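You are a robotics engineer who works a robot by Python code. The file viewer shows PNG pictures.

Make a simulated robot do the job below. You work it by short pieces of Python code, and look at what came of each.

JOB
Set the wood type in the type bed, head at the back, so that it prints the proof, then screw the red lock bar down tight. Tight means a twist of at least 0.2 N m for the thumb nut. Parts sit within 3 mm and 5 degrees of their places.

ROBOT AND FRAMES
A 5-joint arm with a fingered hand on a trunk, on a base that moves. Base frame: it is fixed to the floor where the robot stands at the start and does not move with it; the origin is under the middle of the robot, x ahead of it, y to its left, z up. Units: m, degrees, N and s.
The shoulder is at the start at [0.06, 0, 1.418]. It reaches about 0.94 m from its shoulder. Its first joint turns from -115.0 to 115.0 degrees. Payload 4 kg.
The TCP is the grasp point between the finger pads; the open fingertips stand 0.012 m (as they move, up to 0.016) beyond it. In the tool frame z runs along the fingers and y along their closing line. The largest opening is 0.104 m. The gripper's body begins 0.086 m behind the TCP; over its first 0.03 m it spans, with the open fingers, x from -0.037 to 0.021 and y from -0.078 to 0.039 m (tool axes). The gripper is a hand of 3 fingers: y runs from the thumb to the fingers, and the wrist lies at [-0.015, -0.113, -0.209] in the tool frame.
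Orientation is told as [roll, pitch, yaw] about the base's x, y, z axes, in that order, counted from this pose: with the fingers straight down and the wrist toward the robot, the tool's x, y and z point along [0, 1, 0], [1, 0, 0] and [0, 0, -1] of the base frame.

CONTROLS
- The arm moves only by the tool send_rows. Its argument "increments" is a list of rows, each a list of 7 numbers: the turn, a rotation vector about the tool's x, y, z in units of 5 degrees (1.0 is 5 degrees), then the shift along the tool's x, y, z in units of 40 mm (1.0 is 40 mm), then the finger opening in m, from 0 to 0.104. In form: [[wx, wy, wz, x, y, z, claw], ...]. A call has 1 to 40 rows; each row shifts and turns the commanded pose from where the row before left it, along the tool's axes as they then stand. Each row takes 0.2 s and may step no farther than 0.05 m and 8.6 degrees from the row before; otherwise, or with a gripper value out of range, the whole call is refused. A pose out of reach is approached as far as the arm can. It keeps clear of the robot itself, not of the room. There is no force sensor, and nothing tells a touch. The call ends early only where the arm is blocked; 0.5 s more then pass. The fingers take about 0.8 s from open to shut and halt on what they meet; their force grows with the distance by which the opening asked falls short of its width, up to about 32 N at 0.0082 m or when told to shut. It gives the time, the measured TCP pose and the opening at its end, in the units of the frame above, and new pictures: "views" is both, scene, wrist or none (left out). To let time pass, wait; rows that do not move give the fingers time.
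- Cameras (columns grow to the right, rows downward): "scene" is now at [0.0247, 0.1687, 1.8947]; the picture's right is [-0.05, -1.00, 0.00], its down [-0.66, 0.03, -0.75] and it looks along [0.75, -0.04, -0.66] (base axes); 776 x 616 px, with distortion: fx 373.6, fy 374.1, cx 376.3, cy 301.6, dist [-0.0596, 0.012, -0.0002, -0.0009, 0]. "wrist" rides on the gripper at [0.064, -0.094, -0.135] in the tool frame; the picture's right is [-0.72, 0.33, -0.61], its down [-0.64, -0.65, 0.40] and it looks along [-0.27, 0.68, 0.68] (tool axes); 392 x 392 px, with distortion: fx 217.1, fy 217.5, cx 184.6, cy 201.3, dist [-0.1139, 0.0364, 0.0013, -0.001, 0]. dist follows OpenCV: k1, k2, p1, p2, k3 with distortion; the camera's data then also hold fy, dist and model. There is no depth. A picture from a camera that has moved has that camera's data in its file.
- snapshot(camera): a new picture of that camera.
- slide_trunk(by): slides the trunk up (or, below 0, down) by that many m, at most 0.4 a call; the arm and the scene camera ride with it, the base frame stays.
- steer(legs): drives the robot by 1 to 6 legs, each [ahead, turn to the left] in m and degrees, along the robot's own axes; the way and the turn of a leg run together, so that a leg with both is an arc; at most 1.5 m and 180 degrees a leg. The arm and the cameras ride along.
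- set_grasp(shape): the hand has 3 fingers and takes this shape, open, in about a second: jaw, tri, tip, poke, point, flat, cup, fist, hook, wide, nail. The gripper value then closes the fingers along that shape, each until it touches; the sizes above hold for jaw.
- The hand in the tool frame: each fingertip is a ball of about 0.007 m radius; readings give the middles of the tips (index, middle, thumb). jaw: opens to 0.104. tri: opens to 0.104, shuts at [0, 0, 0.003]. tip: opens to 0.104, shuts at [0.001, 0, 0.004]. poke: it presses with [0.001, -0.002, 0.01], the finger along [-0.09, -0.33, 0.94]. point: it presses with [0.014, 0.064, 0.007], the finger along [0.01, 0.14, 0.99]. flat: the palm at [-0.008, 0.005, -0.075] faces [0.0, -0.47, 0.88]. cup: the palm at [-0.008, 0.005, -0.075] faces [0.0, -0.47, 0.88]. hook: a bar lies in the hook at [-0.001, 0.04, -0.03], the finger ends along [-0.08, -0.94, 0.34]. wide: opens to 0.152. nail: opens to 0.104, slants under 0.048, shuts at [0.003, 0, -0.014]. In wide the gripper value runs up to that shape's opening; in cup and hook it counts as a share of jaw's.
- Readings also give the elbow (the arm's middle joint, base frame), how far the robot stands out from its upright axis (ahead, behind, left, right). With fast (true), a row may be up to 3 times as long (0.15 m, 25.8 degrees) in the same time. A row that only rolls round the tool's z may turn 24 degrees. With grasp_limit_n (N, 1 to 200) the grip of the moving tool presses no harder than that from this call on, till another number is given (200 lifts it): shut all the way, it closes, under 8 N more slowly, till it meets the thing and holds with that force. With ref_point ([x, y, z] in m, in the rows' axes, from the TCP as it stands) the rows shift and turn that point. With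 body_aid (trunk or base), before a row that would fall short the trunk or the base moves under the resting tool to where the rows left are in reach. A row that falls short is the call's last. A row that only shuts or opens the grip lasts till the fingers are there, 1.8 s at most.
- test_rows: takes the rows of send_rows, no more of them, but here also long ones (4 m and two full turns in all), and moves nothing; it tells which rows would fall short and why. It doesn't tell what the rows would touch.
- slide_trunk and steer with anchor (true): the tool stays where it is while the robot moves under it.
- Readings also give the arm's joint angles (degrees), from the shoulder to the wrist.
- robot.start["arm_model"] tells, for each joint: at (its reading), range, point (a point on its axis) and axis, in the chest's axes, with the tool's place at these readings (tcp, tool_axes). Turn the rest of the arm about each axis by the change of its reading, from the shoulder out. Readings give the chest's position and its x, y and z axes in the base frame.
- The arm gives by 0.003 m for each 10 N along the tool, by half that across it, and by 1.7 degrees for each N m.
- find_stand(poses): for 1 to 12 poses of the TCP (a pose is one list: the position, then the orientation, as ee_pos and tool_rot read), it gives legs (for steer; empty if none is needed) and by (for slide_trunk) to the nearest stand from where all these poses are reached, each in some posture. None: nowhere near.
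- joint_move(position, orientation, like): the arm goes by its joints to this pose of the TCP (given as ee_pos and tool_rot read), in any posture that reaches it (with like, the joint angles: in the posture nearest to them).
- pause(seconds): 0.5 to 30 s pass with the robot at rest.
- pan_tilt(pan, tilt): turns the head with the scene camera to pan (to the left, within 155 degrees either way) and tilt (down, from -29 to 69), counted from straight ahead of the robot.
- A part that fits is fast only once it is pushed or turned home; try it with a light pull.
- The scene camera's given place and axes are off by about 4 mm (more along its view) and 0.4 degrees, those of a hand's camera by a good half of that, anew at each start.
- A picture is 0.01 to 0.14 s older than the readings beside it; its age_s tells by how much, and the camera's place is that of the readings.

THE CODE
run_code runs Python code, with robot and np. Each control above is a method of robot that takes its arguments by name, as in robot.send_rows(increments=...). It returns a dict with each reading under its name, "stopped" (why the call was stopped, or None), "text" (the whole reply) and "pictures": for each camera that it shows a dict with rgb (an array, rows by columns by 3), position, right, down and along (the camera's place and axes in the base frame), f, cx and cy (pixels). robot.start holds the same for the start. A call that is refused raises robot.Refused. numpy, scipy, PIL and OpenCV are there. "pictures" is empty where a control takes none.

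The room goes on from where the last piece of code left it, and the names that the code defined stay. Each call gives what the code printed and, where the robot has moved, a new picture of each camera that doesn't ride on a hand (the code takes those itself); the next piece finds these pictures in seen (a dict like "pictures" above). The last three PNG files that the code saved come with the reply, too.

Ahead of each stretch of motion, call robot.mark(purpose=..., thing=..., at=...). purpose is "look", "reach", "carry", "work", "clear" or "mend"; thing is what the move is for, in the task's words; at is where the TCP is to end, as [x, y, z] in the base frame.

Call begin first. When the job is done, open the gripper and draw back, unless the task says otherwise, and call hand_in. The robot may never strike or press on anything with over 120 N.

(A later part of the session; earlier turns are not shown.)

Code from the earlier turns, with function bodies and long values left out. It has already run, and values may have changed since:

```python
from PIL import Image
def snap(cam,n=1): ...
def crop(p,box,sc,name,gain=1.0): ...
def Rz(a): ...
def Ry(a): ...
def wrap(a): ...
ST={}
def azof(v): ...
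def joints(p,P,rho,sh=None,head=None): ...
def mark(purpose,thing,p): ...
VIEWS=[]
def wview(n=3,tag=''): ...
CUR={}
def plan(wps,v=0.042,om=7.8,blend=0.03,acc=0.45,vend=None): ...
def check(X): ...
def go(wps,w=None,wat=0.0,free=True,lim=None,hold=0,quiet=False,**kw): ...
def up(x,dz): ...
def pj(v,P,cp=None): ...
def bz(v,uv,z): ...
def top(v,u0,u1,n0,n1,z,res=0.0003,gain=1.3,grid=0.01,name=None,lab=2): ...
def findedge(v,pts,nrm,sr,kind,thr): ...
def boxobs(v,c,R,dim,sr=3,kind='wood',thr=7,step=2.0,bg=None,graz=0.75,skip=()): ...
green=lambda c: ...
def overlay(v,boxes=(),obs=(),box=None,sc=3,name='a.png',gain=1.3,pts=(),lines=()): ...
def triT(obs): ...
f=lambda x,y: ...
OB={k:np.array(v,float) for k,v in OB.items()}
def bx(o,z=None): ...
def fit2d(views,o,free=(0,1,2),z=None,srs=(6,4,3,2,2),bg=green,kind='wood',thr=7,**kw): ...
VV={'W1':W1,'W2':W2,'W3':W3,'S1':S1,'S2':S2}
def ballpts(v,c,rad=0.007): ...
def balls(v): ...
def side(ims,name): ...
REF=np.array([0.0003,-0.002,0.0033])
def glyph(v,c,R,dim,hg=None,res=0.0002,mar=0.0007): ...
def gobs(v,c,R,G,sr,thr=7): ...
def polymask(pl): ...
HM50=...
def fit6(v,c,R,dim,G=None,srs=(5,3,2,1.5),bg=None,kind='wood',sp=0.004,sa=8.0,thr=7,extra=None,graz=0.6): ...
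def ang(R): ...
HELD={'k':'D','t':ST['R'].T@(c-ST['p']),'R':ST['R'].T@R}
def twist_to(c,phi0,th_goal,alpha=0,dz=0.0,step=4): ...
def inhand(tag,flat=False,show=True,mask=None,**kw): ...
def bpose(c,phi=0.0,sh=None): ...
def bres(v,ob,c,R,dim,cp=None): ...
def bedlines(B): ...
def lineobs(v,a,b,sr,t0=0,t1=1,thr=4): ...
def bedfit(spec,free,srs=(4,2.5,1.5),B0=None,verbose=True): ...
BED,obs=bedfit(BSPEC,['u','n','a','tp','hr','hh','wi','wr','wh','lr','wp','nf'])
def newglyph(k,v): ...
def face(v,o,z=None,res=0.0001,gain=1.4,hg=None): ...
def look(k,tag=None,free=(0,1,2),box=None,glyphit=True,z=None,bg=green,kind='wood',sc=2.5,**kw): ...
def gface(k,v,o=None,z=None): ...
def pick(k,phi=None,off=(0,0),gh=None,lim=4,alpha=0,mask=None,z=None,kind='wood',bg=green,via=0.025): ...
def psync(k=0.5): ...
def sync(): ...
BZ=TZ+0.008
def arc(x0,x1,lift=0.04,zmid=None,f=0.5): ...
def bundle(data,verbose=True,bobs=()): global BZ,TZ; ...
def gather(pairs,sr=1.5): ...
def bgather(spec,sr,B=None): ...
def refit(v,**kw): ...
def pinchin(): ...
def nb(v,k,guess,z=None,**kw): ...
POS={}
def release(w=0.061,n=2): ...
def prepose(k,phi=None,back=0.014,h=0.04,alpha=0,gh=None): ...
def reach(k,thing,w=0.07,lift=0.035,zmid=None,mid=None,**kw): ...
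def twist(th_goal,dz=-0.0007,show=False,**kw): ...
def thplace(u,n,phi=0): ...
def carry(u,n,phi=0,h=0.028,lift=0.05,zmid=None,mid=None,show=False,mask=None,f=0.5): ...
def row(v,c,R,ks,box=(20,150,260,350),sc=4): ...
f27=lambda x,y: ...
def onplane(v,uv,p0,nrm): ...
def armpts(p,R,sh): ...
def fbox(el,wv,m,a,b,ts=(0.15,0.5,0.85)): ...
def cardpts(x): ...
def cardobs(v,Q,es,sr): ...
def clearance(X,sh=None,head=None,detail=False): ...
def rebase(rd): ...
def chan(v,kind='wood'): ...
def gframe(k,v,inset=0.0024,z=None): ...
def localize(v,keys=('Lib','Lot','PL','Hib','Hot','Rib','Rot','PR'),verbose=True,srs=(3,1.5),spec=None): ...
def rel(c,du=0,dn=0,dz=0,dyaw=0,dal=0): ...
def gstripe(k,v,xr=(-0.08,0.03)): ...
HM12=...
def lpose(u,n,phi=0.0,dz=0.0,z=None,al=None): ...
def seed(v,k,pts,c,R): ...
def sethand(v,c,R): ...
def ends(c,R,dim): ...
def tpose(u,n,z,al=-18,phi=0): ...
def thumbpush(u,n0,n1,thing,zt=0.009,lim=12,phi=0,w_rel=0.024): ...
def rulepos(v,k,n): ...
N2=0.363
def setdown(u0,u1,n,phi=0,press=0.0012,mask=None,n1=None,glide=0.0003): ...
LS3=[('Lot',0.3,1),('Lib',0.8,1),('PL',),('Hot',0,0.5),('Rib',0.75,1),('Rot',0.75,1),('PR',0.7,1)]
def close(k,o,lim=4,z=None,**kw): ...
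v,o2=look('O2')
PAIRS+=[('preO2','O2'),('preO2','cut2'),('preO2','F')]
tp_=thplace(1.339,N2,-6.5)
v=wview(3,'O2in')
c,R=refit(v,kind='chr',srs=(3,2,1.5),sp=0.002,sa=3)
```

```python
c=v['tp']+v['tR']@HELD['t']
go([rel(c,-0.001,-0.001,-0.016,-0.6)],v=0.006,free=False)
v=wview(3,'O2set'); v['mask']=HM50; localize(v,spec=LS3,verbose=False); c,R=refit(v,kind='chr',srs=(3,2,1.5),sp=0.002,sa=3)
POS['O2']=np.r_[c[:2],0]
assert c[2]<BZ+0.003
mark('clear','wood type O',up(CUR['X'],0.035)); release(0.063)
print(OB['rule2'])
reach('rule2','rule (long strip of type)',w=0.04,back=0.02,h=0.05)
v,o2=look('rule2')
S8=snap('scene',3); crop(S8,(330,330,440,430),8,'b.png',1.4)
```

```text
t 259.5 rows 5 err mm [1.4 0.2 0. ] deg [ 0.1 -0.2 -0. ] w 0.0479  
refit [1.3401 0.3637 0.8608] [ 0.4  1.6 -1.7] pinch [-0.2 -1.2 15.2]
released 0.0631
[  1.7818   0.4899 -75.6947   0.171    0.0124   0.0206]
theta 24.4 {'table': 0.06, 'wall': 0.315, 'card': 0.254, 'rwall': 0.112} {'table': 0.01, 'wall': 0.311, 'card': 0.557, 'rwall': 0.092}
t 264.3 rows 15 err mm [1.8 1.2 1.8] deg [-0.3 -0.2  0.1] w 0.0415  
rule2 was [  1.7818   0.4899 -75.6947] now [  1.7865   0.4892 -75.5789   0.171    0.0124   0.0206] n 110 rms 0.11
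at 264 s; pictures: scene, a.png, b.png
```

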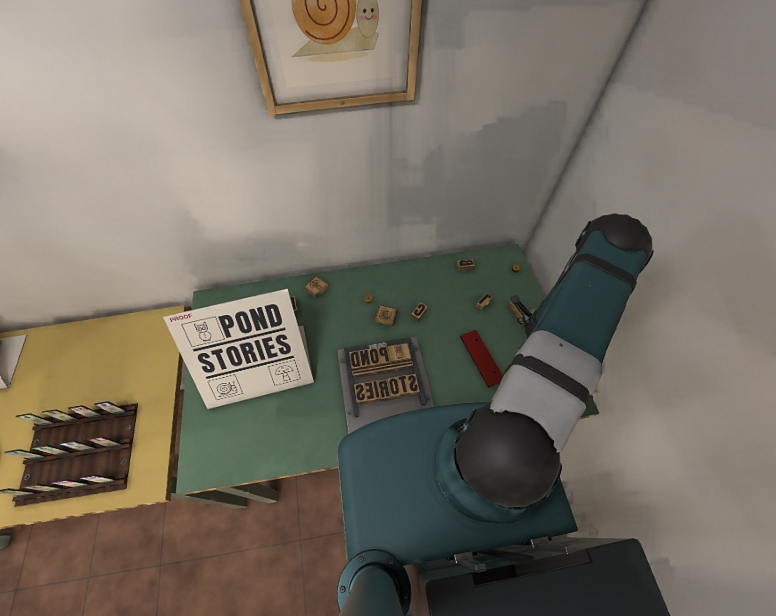

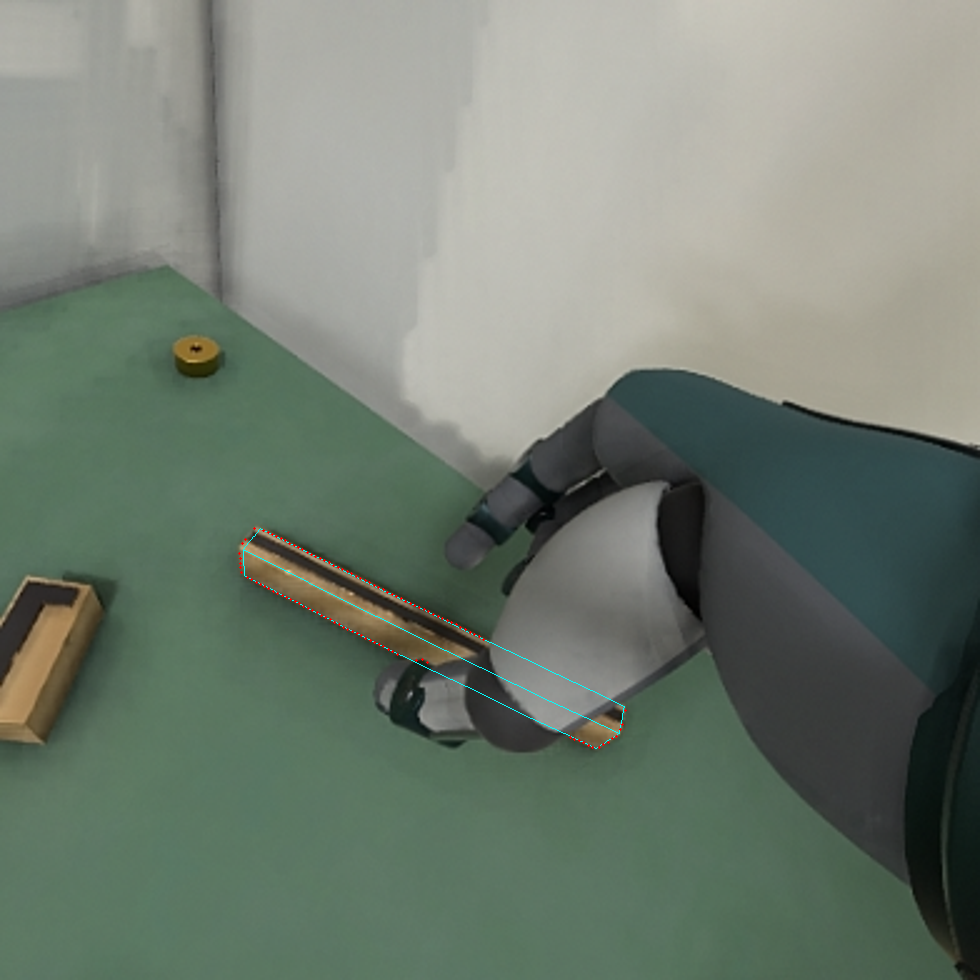

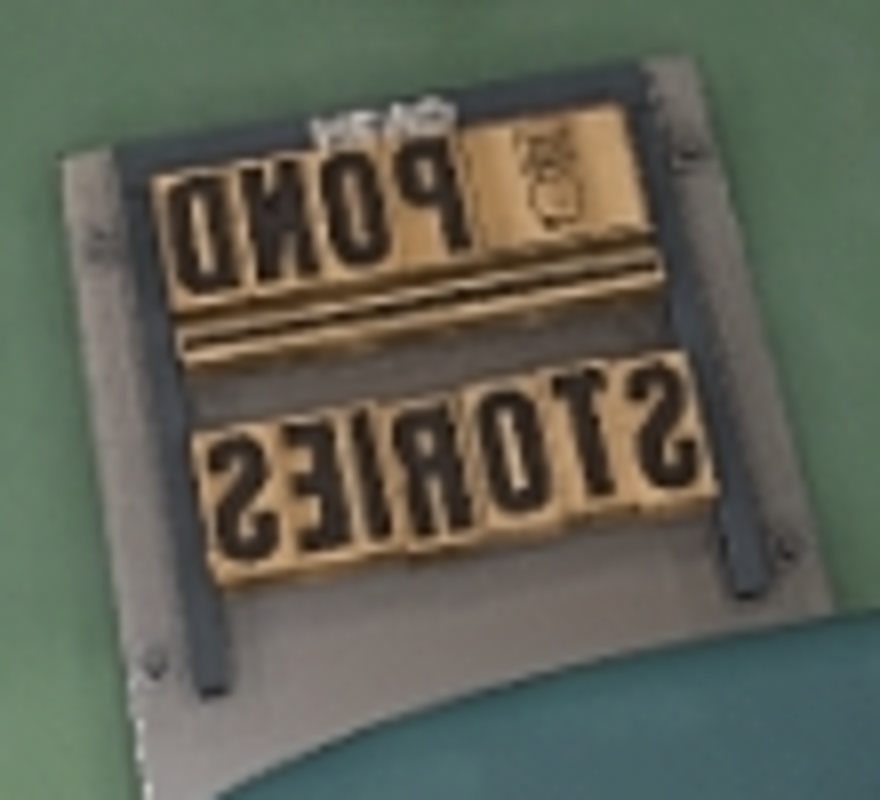

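```python
OB['rule2']=o2
v,c,R=pick('rule2',mask=HM12,gh=0.0135)
mark('carry','rule (long strip of type)',[1.319,0.308,0.878])
print(thplace(1.319,0.307,3))
v,c,R=twist(5,dz=-0.0005,mask=HM12,srs=(10,7,5,3,2,1.5),show=False)
overlay(v,[(c,R,OB['rule2'][3:6])],box=(20,100,280,360),sc=2.5,gain=1.5,name='b.png')
sk=wrap(azof(ST['R'][:,1])-ang(R)[0]); print('skew',sk)
hov=lpose(1.3195,0.307,-1.5,dz=0.034,al=0); wps=arc(CUR['X'],hov,0.055); X,_=plan(wps,blend=[0.025,0.1]); print(clearance(X),check(X)[0][-1])
go(wps,blend=[0.025,0.1])
v=wview(3,'rule2hover'); v['mask']=HM12
overlay(v,[(v['tp']+v['tR']@HELD['t'],v['tR']@HELD['R'],OB['rule2'][3:6])],lines=[bedlines(BED)[k] for k in('Lit','Lot','Rib','Rit')],sc=2.7,gain=1.4)
```

```text
theta 23.9
t 265.8 rows 5 err mm [0.3 2.3 0.2] deg [ 0.2  0.1 -0.1] w 0.0415  
grip t 267.9 w 0.009 tips [0.0, 0.0104, 0.0034] [0.0001, -0.0134, 0.0033] dp [0.2 2.4 0.1]
rule2 at [1.7855 0.4918 0.8541] yaw,tilts [-75.7  -3.2  -0.9] rms 0.30 n [135, 76] sd [0.5 0.1 0.2 0.3 0.6 0.3] pinch in block [ 0.7  0.5 11.9]
7.782457203007208
twist to -52.4 {'table': 0.009, 'wall': 0.29, 'card': 0.546, 'rwall': 0.088}
t 269.8 rows 8 err mm [ 0.3  0.2 -0.2] deg [ 0.3 -0.2 -0.2] w 0.0081  
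rule2 at [1.7846 0.4899 0.8534] yaw,tilts [-67.2  -2.8  -0.8] rms 0.28 n [155, 81] sd [0.3 0.2 0.2 0.4 0.4 0.3] pinch in block [ 1.6  1.3 11.7]
skew 14.64740259116644
{'table': 0.02, 'wall': 0.29, 'card': 0.202, 'rwall': 0.098} [-15.9025  85.8459 136.976  -79.8817   1.5154]
t 273.5 rows 16 err mm [-1.1  1.3  0.3] deg [ 0.2 -0.1 -0. ] w 0.0081
at 273 s; pictures: scene, b.png, a.png
```

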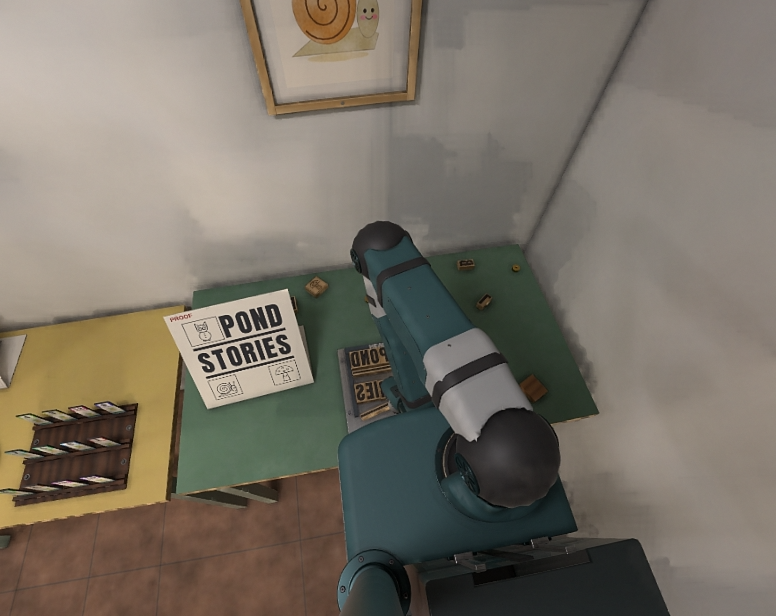

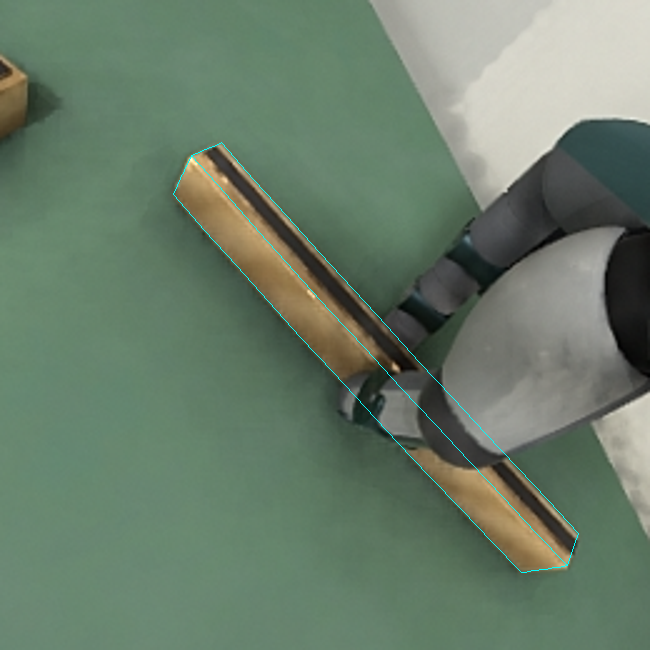

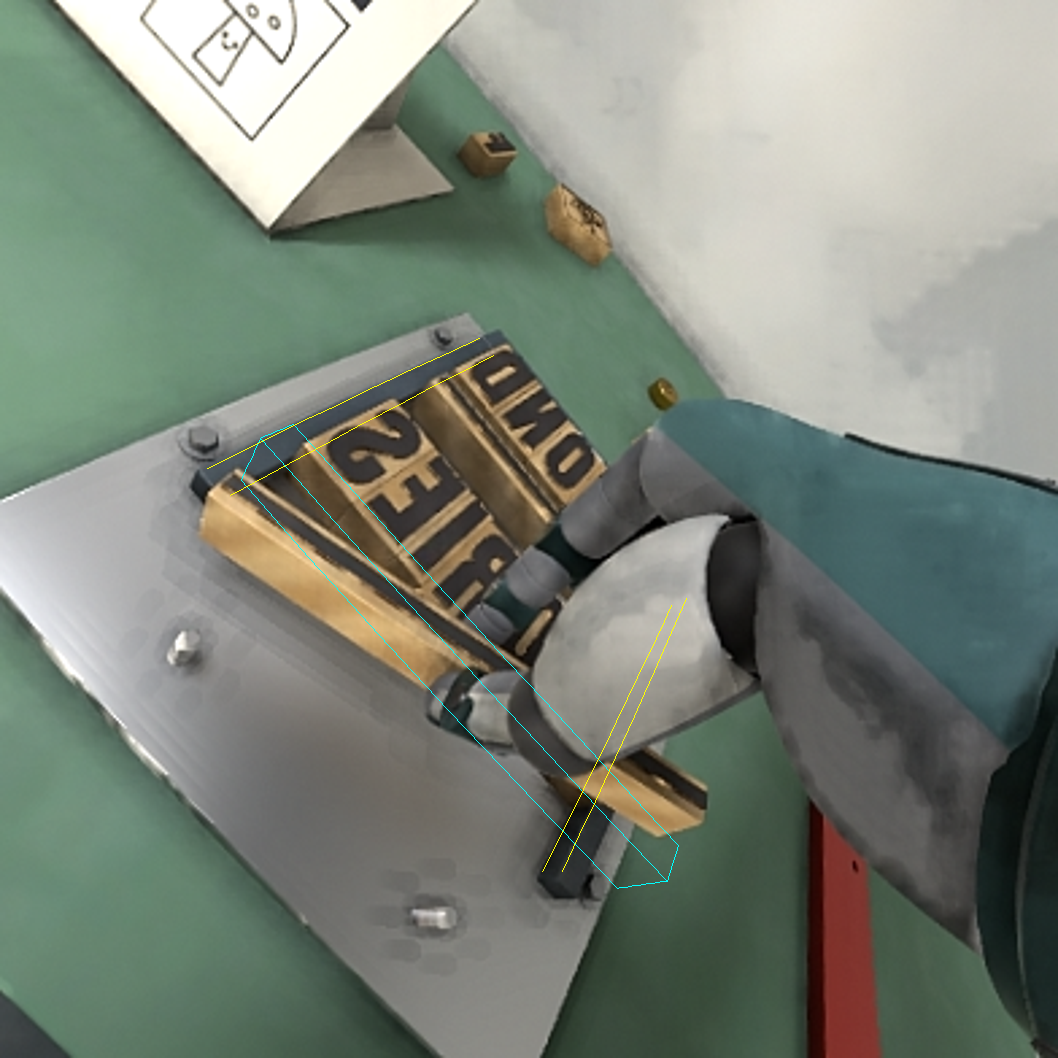

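```python
RS2=[('Lot',0,0.85),('PL',),('PF',),('Rib',0.87,1),('PR',0.85,1)]
localize(v,spec=RS2)
R0=Rz(12)@Ry(-6); c0=ST['p']+ST['R']@REF-np.array([0,0,0.0125])
c,R=seed(v,'rule2',[((-1,-1,0),f27(200,537)),((-1,1,1),f27(238,470)),((-1,-1,1),f27(211,488)),((1,-1,0),f27(661,836)),((1,-1,1),f27(707,813))],c0,R0); print(c,ang(R))
sethand(v,c,R); c,R=refit(v,kind='chr',srs=(2,1.5,1.5),sp=0.002,sa=4); ends(c,R,OB['rule2'][3:]); print(azof(ST['R'][:,1]))
overlay(v,[(c,R,OB['rule2'][3:6])],lines=[bedlines(BED)[k] for k in('Lit','Lot','Rib','Rit')],box=(50,150,280,350),sc=4.5,gain=1.4)
print(bpose((1.319,0.307,BZ+0.03),0))
```

```text
view shift mm [ 0.9  2.2 -0.4] deg [ 0.09 -0.04  0.07] [('Lot', 43, -0.17), ('PL', 57, 0.14), ('PF', 17, 0.31), ('Rib', 12, 0.02), ('PR', 15, -0.01)]
seed res [-0.4 -0.1  0.2 -0.7 -0.5  0.8  0.3 -0.4 -0.   1. ]
[1.3221 0.3113 0.8951] [  9.7919  -5.7355 -11.7339]
refit [1.3225 0.3108 0.8953] [ 10.4  -4.  -10.5] pinch [-0.5 -1.6 12.1]
ends bottom [1.24   0.2946 0.8797] [1.405  0.327  0.9108] rails 1.2323 1.4054 plate 0.861
13.033642009958967
(array([ 1.3189,  0.3071,  0.9064, -5.538 , 14.1057]), array([-0.0335,  0.0403, -1.5986]))
at 273 s; pictures: a.png
```

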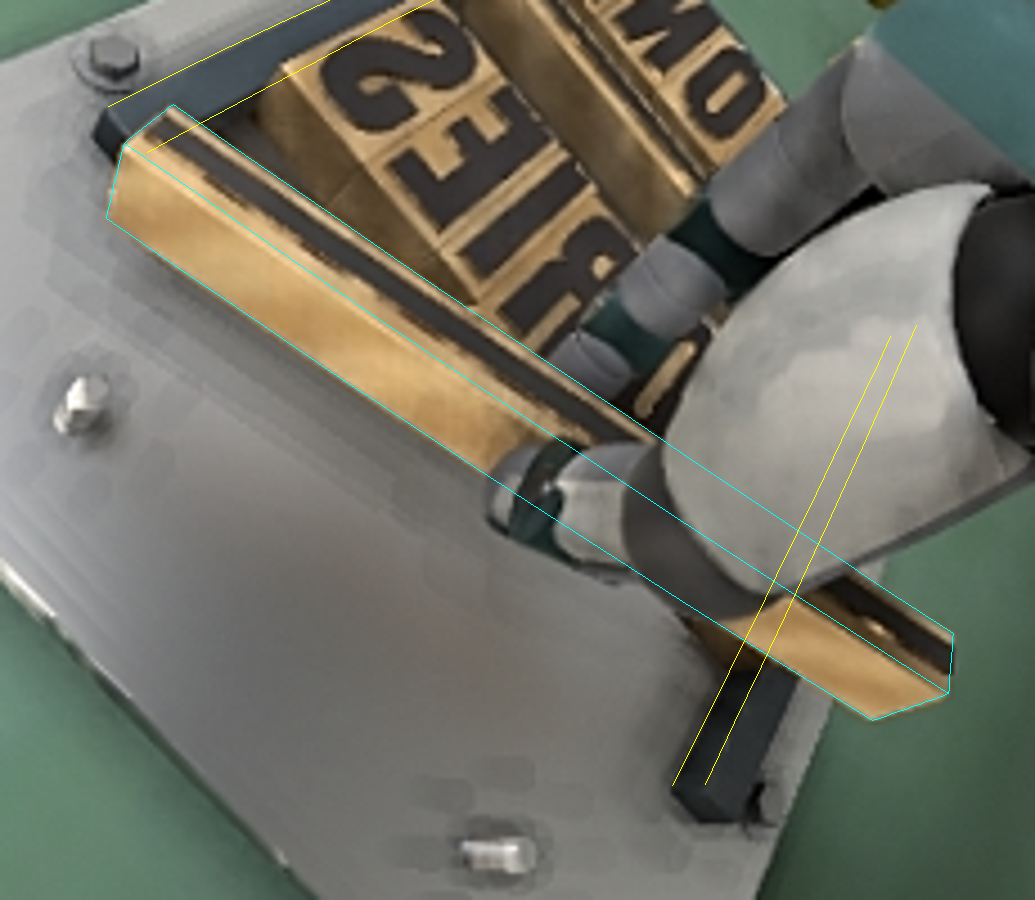

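```python
x,a_=bpose((1.3195,0.3055,BZ+0.017),0)
go([x],v=0.012,om=5,free=False)
v=wview(3,'rule2a'); v['mask']=HM12; localize(v,spec=RS2)
c,R=refit(v,kind='chr',srs=(4,3,2,1.5),sp=0.002,sa=3); ends(c,R,OB['rule2'][3:])
overlay(v,[(c,R,OB['rule2'][3:6])],lines=[bedlines(BED)[k] for k in('Lit','Lot','Rib','Rit')],box=(40,150,290,350),sc=4.2,gain=1.4)
```

```text
t 274.9 rows 6 err mm [ 0.4 -0.9 -1.4] deg [ 0.3 -0.1  0.2] w 0.0074  
view shift mm [ 0.1 -0.   0.4] deg [ 0.01 -0.03  0.01] [('Lot', 41, -0.14), ('PL', 55, 0.08), ('PR', 27, 0.05)]
refit [1.3186 0.3025 0.8774] [-1.6  2.5 -0.5] pinch [ 0.5  1.1 11.2]
ends bottom [1.2331 0.3049 0.8766] [1.404  0.3    0.8782] rails 1.2323 1.4054 plate 0.861
at 275 s; pictures: scene, a.png
```

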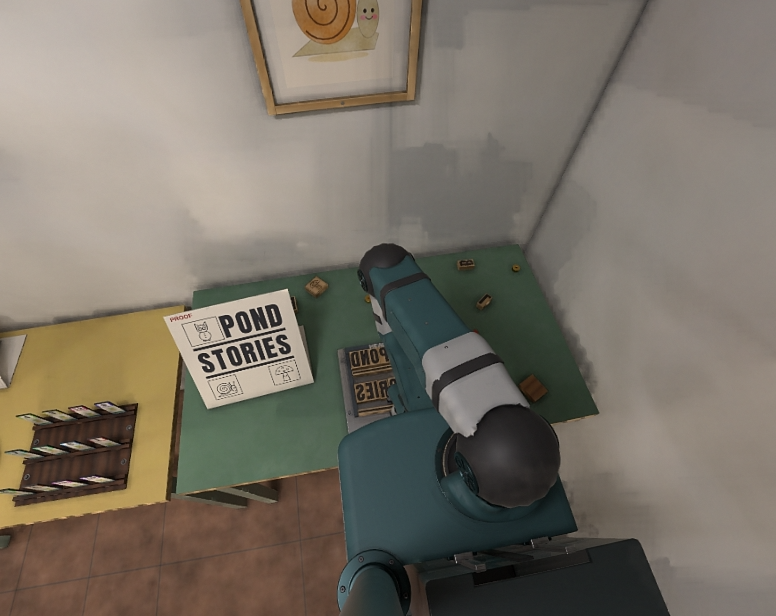

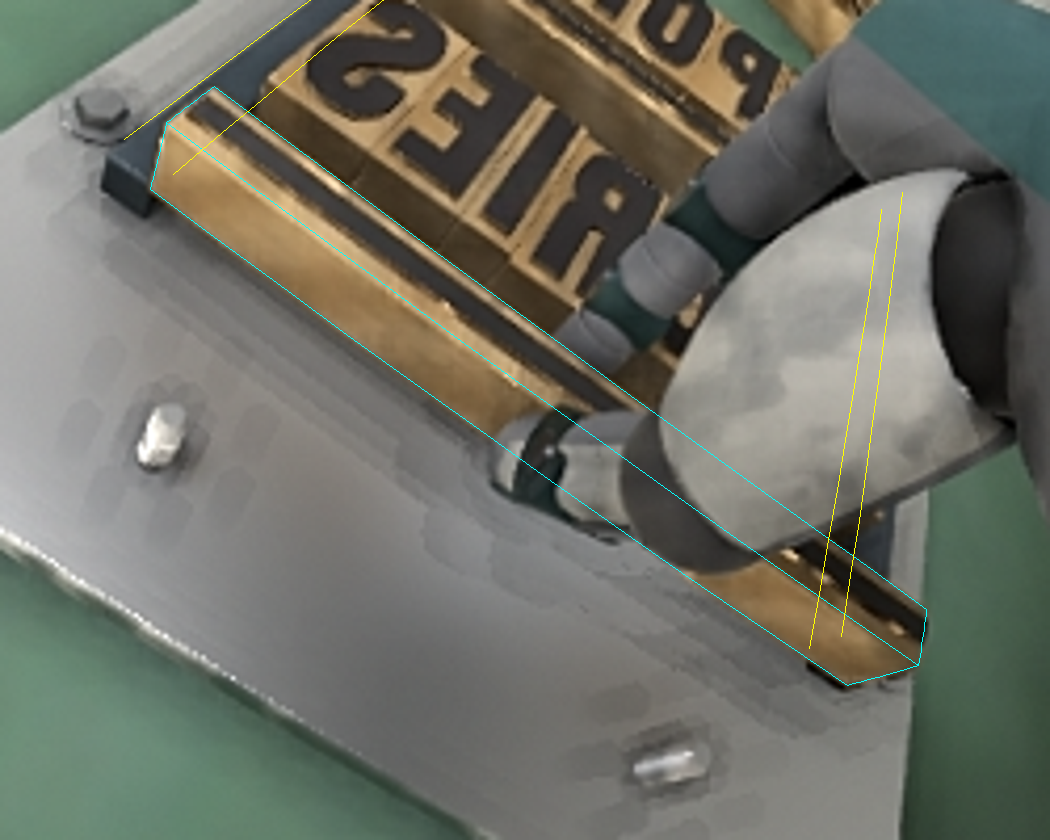

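```python
c=v['tp']+v['tR']@HELD['t']
go([rel(c,0.0002,0.001,-0.004,0.8),rel(c,0.0002,0.004,-0.0168,1.4)],v=0.005,blend=0.001,free=False)
v=wview(3,'rule2b'); v['mask']=HM12; localize(v,spec=RS2)
c,R=refit(v,kind='chr',srs=(5,3,2,1.5),sp=0.002,sa=3); ends(c,R,OB['rule2'][3:])
overlay(v,[(c,R,OB['rule2'][3:6])],lines=[bedlines(BED)[k] for k in('Lit','Lot','Rib','Rit')],box=(20,130,290,350),sc=3.8,gain=1.4)
for n_ in(0.288,0.36): g=tpose(1.319,n_,BZ+0.009); print(joints(g[:3],g[3],g[4]))
```

```text
t 276.5 rows 6 err mm [1.5 1.  0.1] deg [ 0.1 -0.1 -0. ] w 0.0073  
view shift mm [-0.4  0.   0.1] deg [ 0.01 -0.01  0.04] [('Lot', 42, -0.18), ('PL', 53, 0.14), ('PR', 24, 0.01)]
refit [1.3183 0.3087 0.8617] [-2.   2.9 -0.3] pinch [ 2.1  0.8 11.7]
ends bottom [1.2329 0.3117 0.8613] [1.4038 0.3058 0.8621] rails 1.2323 1.4054 plate 0.861
(array([ -13.1738,  101.6057,  125.9727, -103.797 ,   13.863 ]), np.float64(0.3820619784855414))
(array([-10.9745,  93.7558, 121.8734, -91.442 ,  11.2246]), np.float64(0.40269659828392224))
at 277 s; pictures: scene, a.png
```

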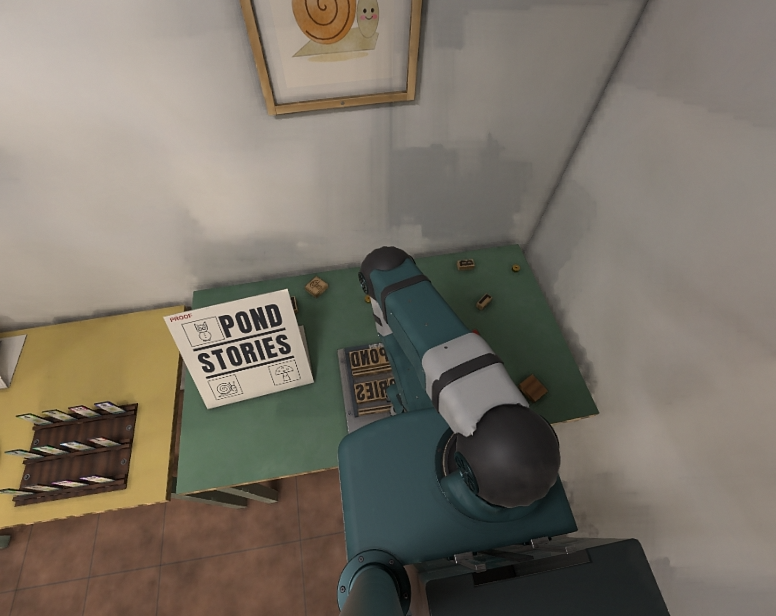

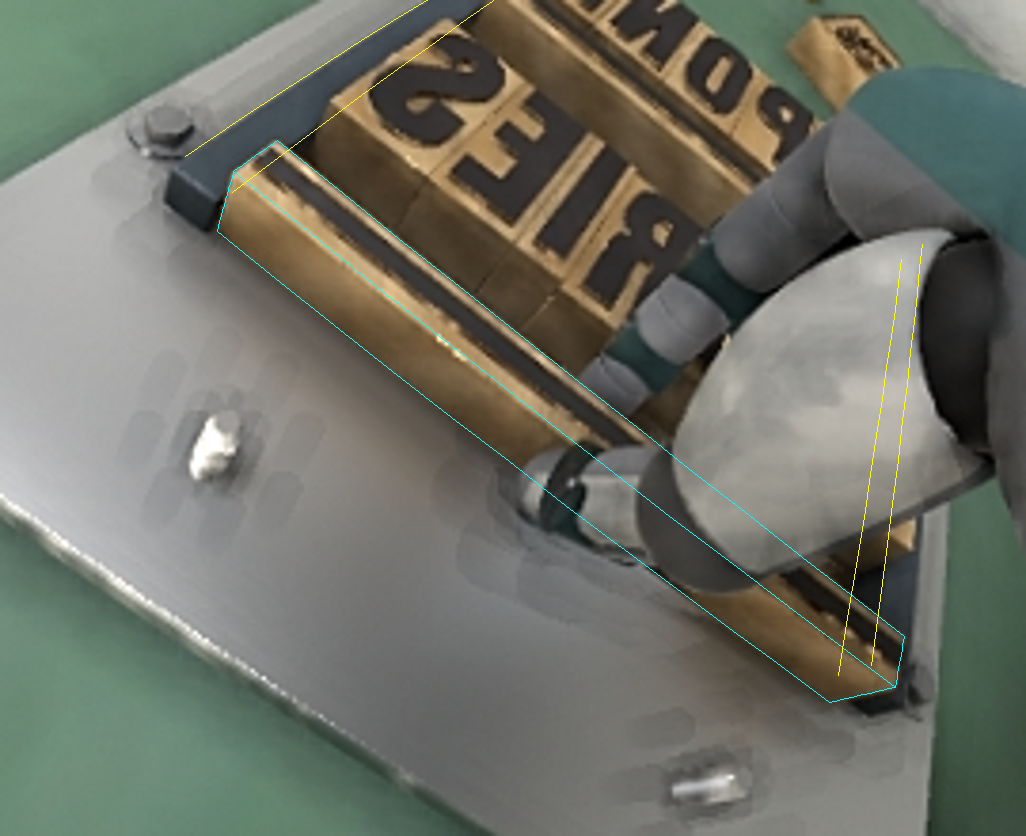

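```python
thumbpush(1.319,0.3025,0.353,'rule and second row of type')
v=wview(3,'push2a')
overlay(v,[],[],lines=[bedlines(BED)[k] for k in('Lit','Lot','Hib','Rib','Rit','PF')]+balls(v),sc=2.5)
print(ST['p']+ST['R']@ST['tips'][2],ST['p']+ST['R']@ST['tips'][0])
```

```text
released 0.0223
{'table': 0.022, 'wall': 0.43, 'card': 0.198, 'rwall': 0.522} False
t 280.6 rows 7 err mm [ 1.6 -0.6 -1.9] deg [-0.  -0.1 -0.2] w 0.0875  
[1.3203 0.2894 0.8684] [1.3211 0.39   0.8991]
at 281 s; pictures: scene, a.png
```

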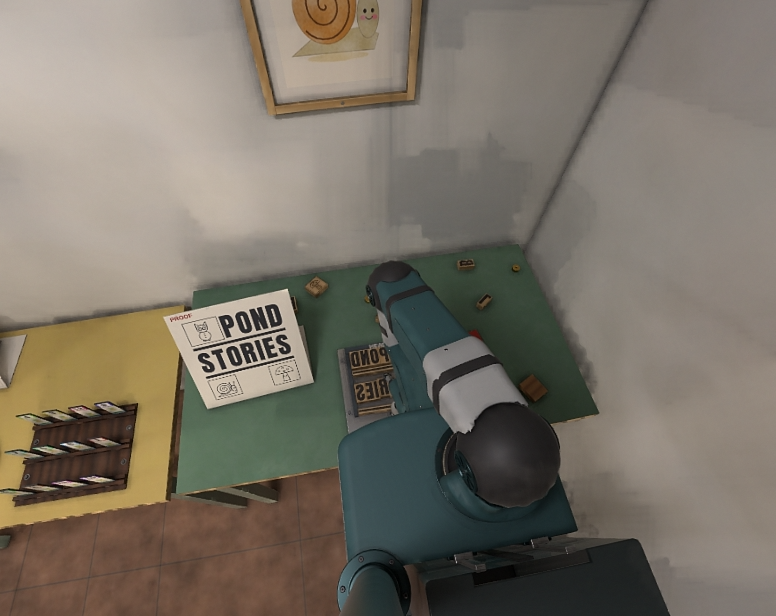

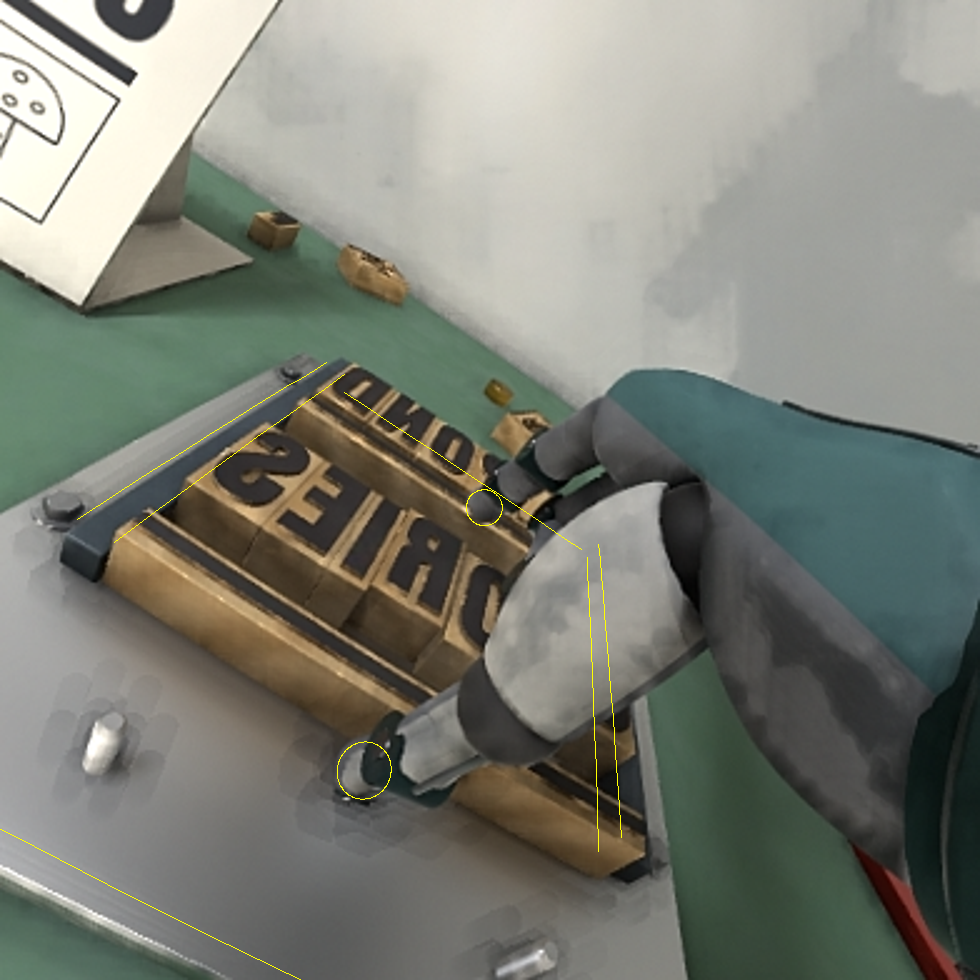

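```python
localize(v,spec=[('Lot',0.1,1),('PL',),('PF',),('PR',0.85,1)])
row(v,None,None,['S2','E','I','R'],box=(20,130,280,370),sc=4)
rulepos(v,'rule2',0.3087)
crop(v,(20,130,280,370),4,'b.png',1.4)
```

```text
view shift mm [-1.3  0.   0.3] deg [0.01 0.03 0.03] [('Lot', 46, -0.06), ('PL', 41, 0.03)]
  S2 [1.2451 0.359  0.8607] [-0.3  0.4  0.6] rms 0.39 [113, 151]
  E [1.2715 0.3575 0.8616] [-4.1  0.1 -0.7] rms 0.77 [63, 118]
  I [1.2896 0.3571 0.8614] [-0.3 -0.1  0. ] rms 0.23 [21, 105]
  R [1.3094 0.3599 0.8624] [1.7 1.2 0.7] rms 0.35 [42, 195]
rule2 [1.3184 0.3072 0.8614] [-1.6 -0.4  0.1] 0.38
at 281 s; pictures: a.png, b.png
```

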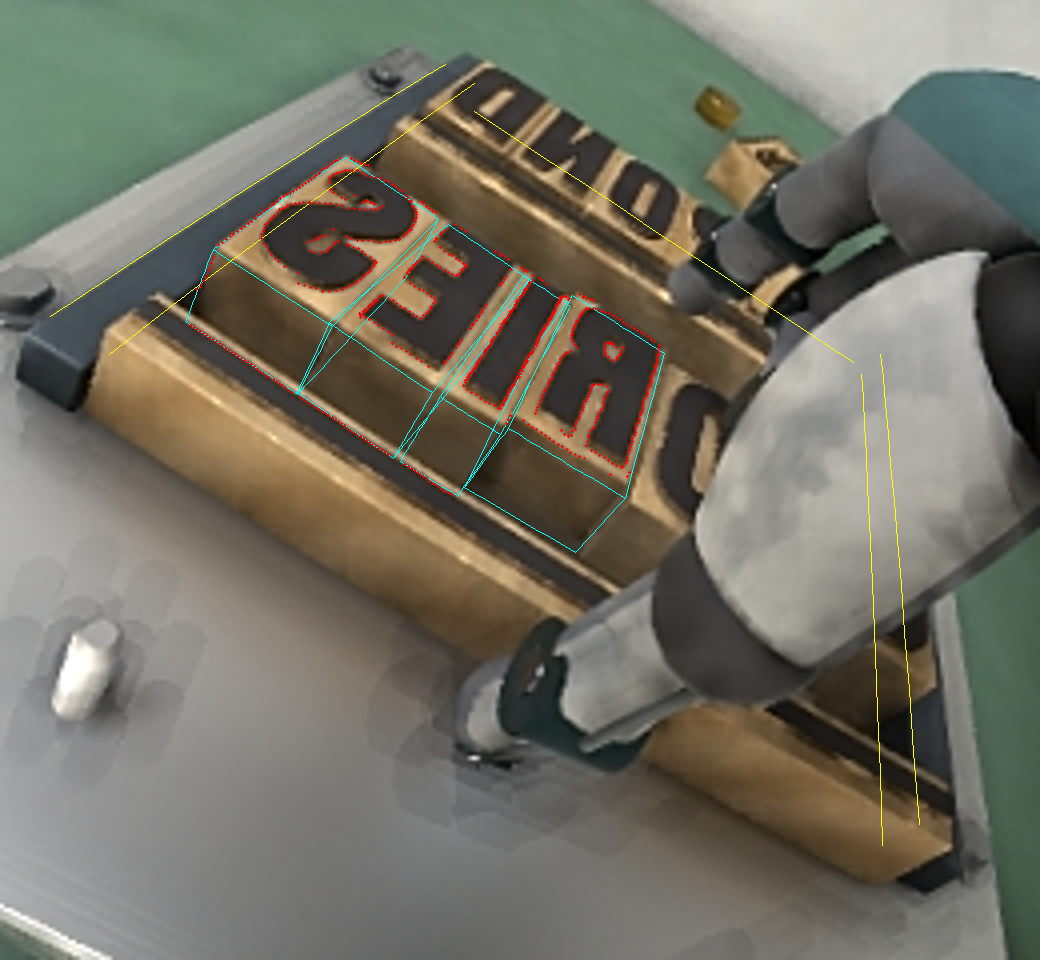

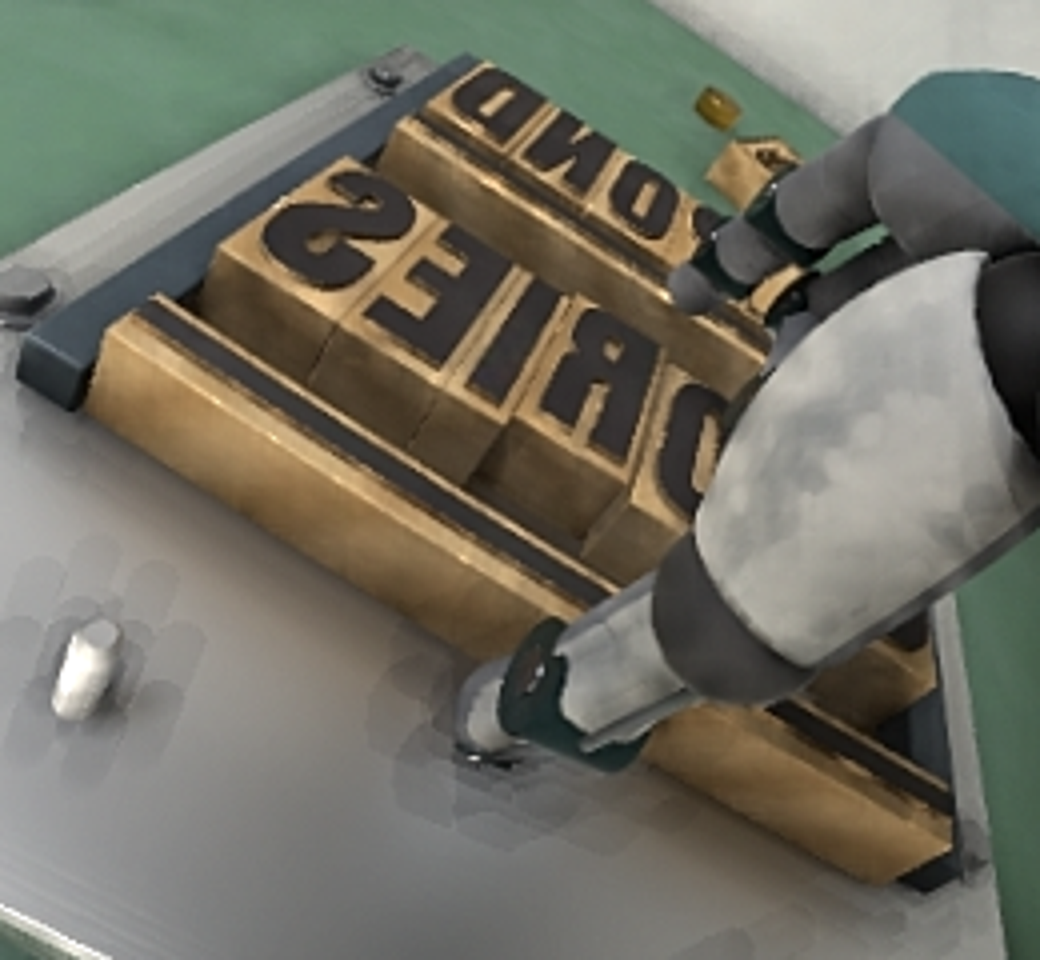

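```python
go([tpose(1.319,0.353,BZ+0.0095)],v=0.009,free=False)
v=wview(3,'push2b')
print(ST['p']+ST['R']@ST['tips'][2],ST['tips'][2])
localize(v,spec=[('Lot',0.1,1),('Lib',0.75,1),('PL',),('Rib',0.75,1),('Rot',0.75,1),('PR',0.7,1)])
c,R=rulepos(v,'rule2',0.364)
overlay(v,[(c,R,OB['rule2'][3:6])],[],lines=[bedlines(BED)[k] for k in('Lit','Lot','Hib','Rib','Rit','PF')]+balls(v),sc=2.5)
```

```text
t 283.1 rows 10 err mm [ 1.2 -0.  -1.3] deg [ 0.1 -0.  -0.2] w 0.0898  
[1.3206 0.35   0.8698] [-0.0001 -0.0551  0.0013]
view shift mm [-0.5  0.   1.1] deg [ 0.04 -0.02  0.03] [('Lot', 44, -0.11), ('Lib', 9, 0.09), ('PL', 31, 0.03), ('Rib', 9, 0.07), ('Rot', 9, 0.27)]
rule2 [1.3188 0.3616 0.8619] [ 0.1 -0.7  0.1] 0.37
at 283 s; pictures: scene, a.png
```

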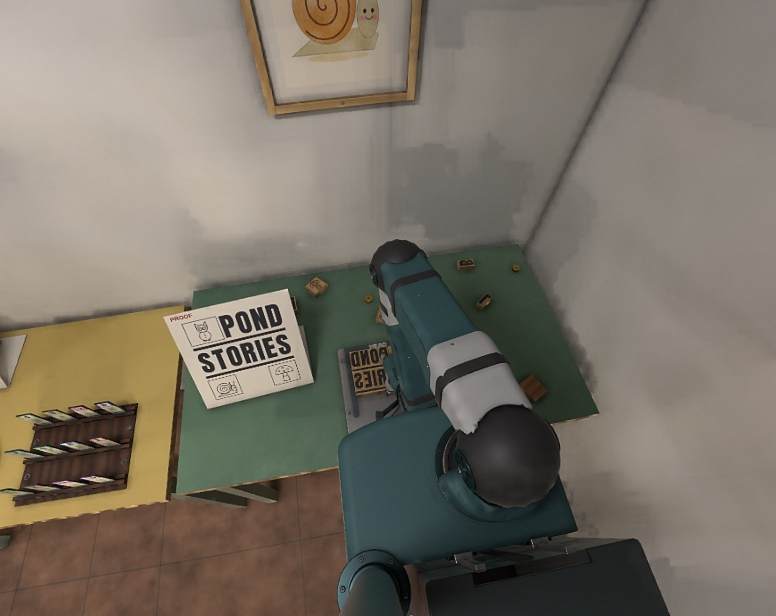

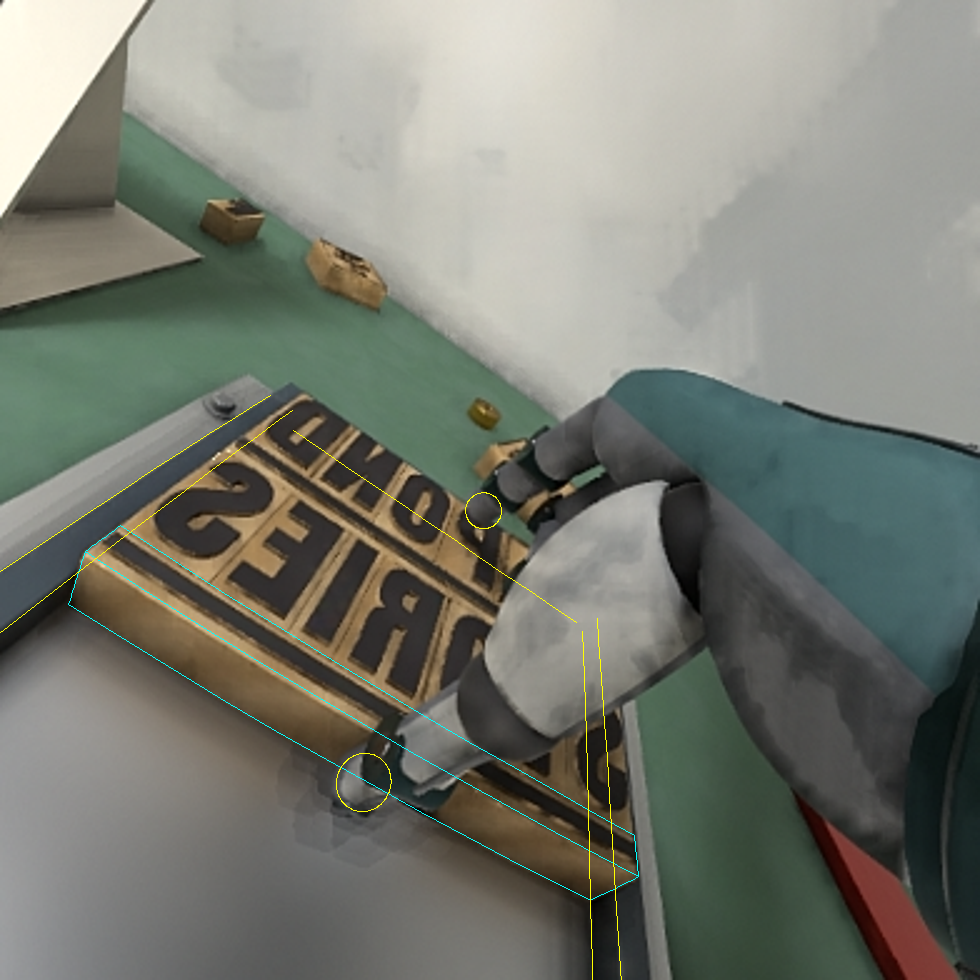

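```python
for k in ['S2','E','I','R']: POS[k][1]=0.394; POS[k][2]=0
POS['D'][1]=0.459;POS['N'][1]=0.459;POS['O1'][1]=0.459
row(v,None,None,['S2','E','I','R','D','N','O1'],box=(20,130,280,370),sc=4)
rulepos(v,'rule1',0.4255)
top(v,1.22,1.42,0.34,0.51,BZ+0.0202,res=0.0002,name='b.png',gain=1.5)
print(VIEWS[-2]['tips'],v['tips'])
```

```text
S2 [1.2462 0.3922 0.8616] [-0.5  0.8  0.6] rms 0.41 [77, 156]
  E [1.2714 0.394  0.8617] [-0.4  0.2 -0.1] rms 0.20 [0, 129]
  I [1.2907 0.3963 0.8614] [-0.2  0.3 -0. ] rms 0.31 [14, 103]
  R [1.311  0.3963 0.8618] [ 0.7  0.7 -0.4] rms 0.38 [100, 122]
  D [1.2462 0.4568 0.8616] [179.7  -0.4  -0.4] rms 0.34 [64, 181]
  N [1.2735 0.4559 0.861 ] [-0.   0.2  0.1] rms 0.20 [11, 178]
  O1 [1.3008 0.457  0.8615] [1.3 0.3 0.4] rms 0.48 [24, 174]
rule1 [1.3181 0.4258 0.8613] [-1.6  0.3 -0. ] 0.72
[[-0.0005  0.0523  0.0044]
 [-0.0082 -0.0024 -0.0472]
 [ 0.0004 -0.0529  0.0026]] [[-0.0005  0.0523  0.0044]
 [-0.0082 -0.0024 -0.0472]
 [-0.0001 -0.0551  0.0013]]
at 283 s; pictures: a.png, b.png
```

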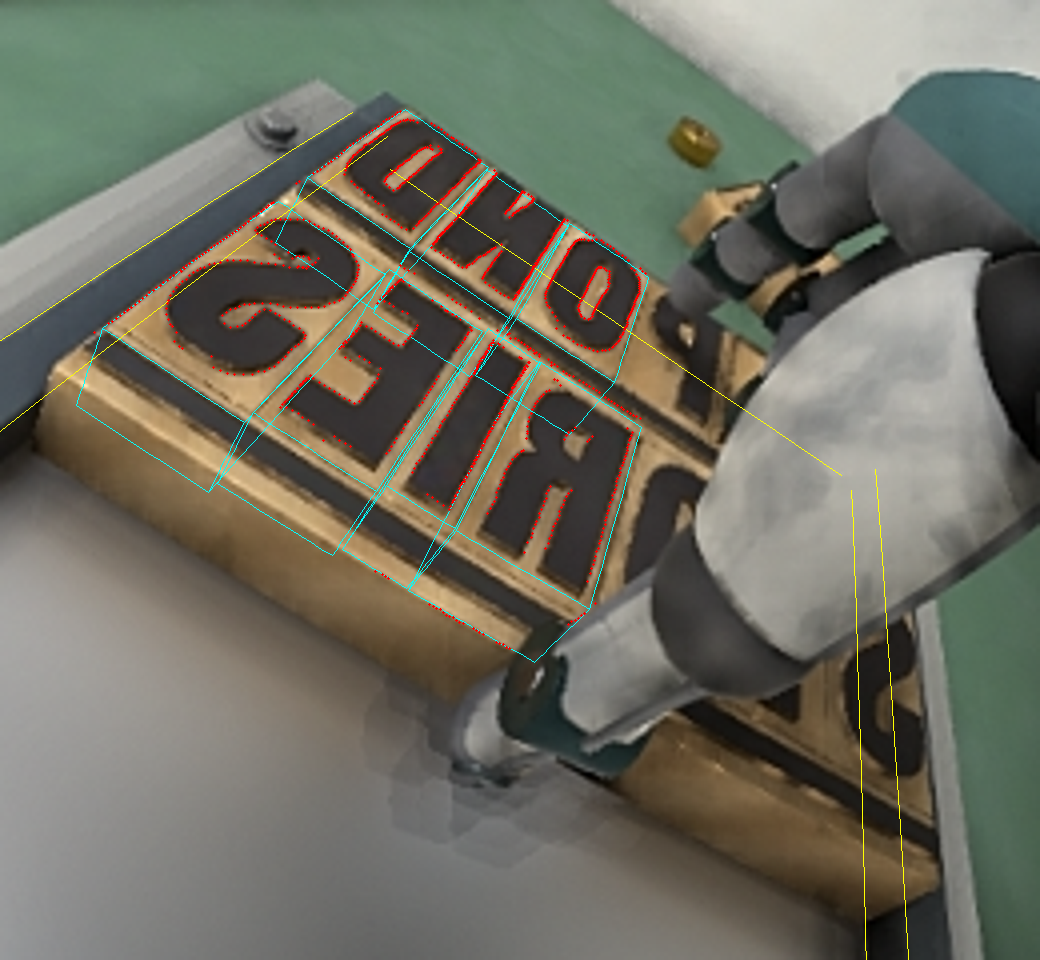

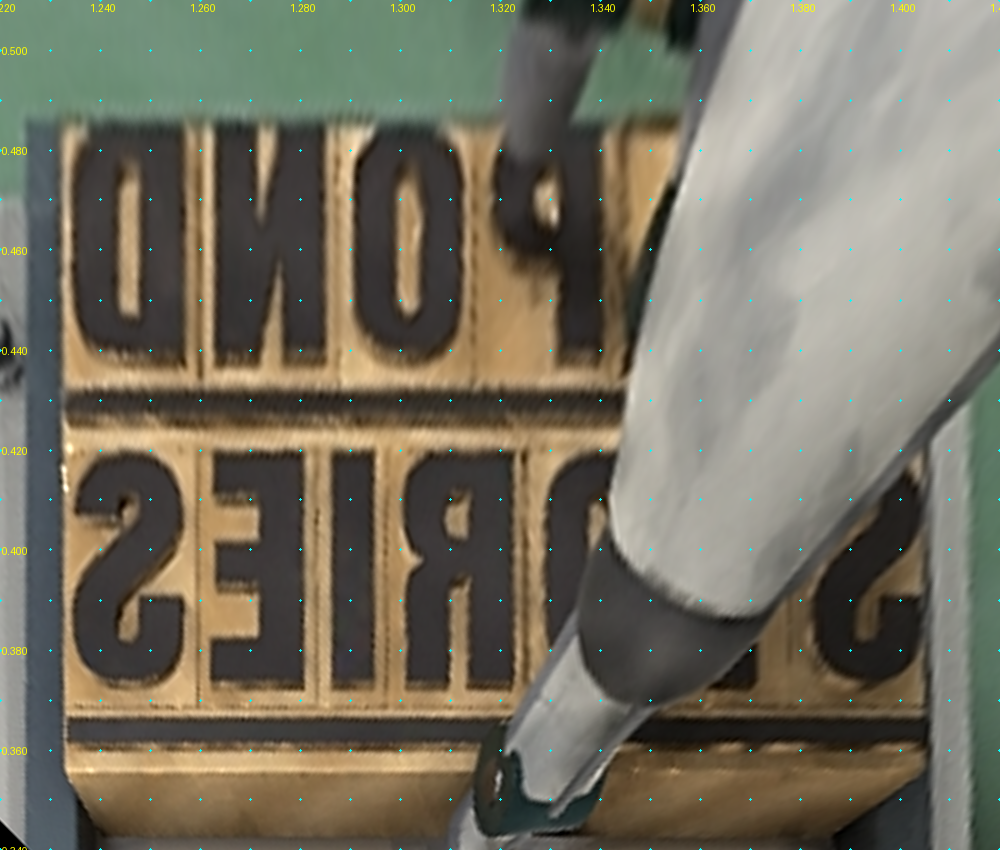

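```python
byt={v['tag']:v for v in VIEWS}
ims=[]
for t in ['rule2hover','rule2a','rule2b','push2a']:
    vv=byt[t]; print(t,vv.get('d'))
    col=[]
    for u in (1.264,1.374):
        x,y=pj(vv,[u,0.271,BZ+0.009])[0]
        print('  ',u,round(x),round(y))
        col.append(overlay(vv,lines=[((u,0.271,BZ),(u,0.271,BZ+0.02))],box=(x-25,y-25,x+25,y+25),sc=6,name=None))
    o=Image.new('RGB',(300,600)); o.paste(col[0],(0,0)); o.paste(col[1],(0,300)); ims.append(o)
side(ims,'a.png')
```

```text
rule2hover [ 0.0009  0.0022 -0.0004  0.0015 -0.0008  0.0012]
   1.264 71 237
   1.374 163 337
rule2a [ 0.0001 -0.      0.0004  0.0001 -0.0005  0.0001]
   1.264 84 247
   1.374 203 324
rule2b [-0.0004  0.      0.0001  0.0002 -0.0002  0.0007]
   1.264 82 240
   1.374 210 328
push2a [-0.0013  0.      0.0003  0.0002  0.0005  0.0005]
   1.264 51 286
   1.374 213 372
at 283 s; pictures: a.png
```

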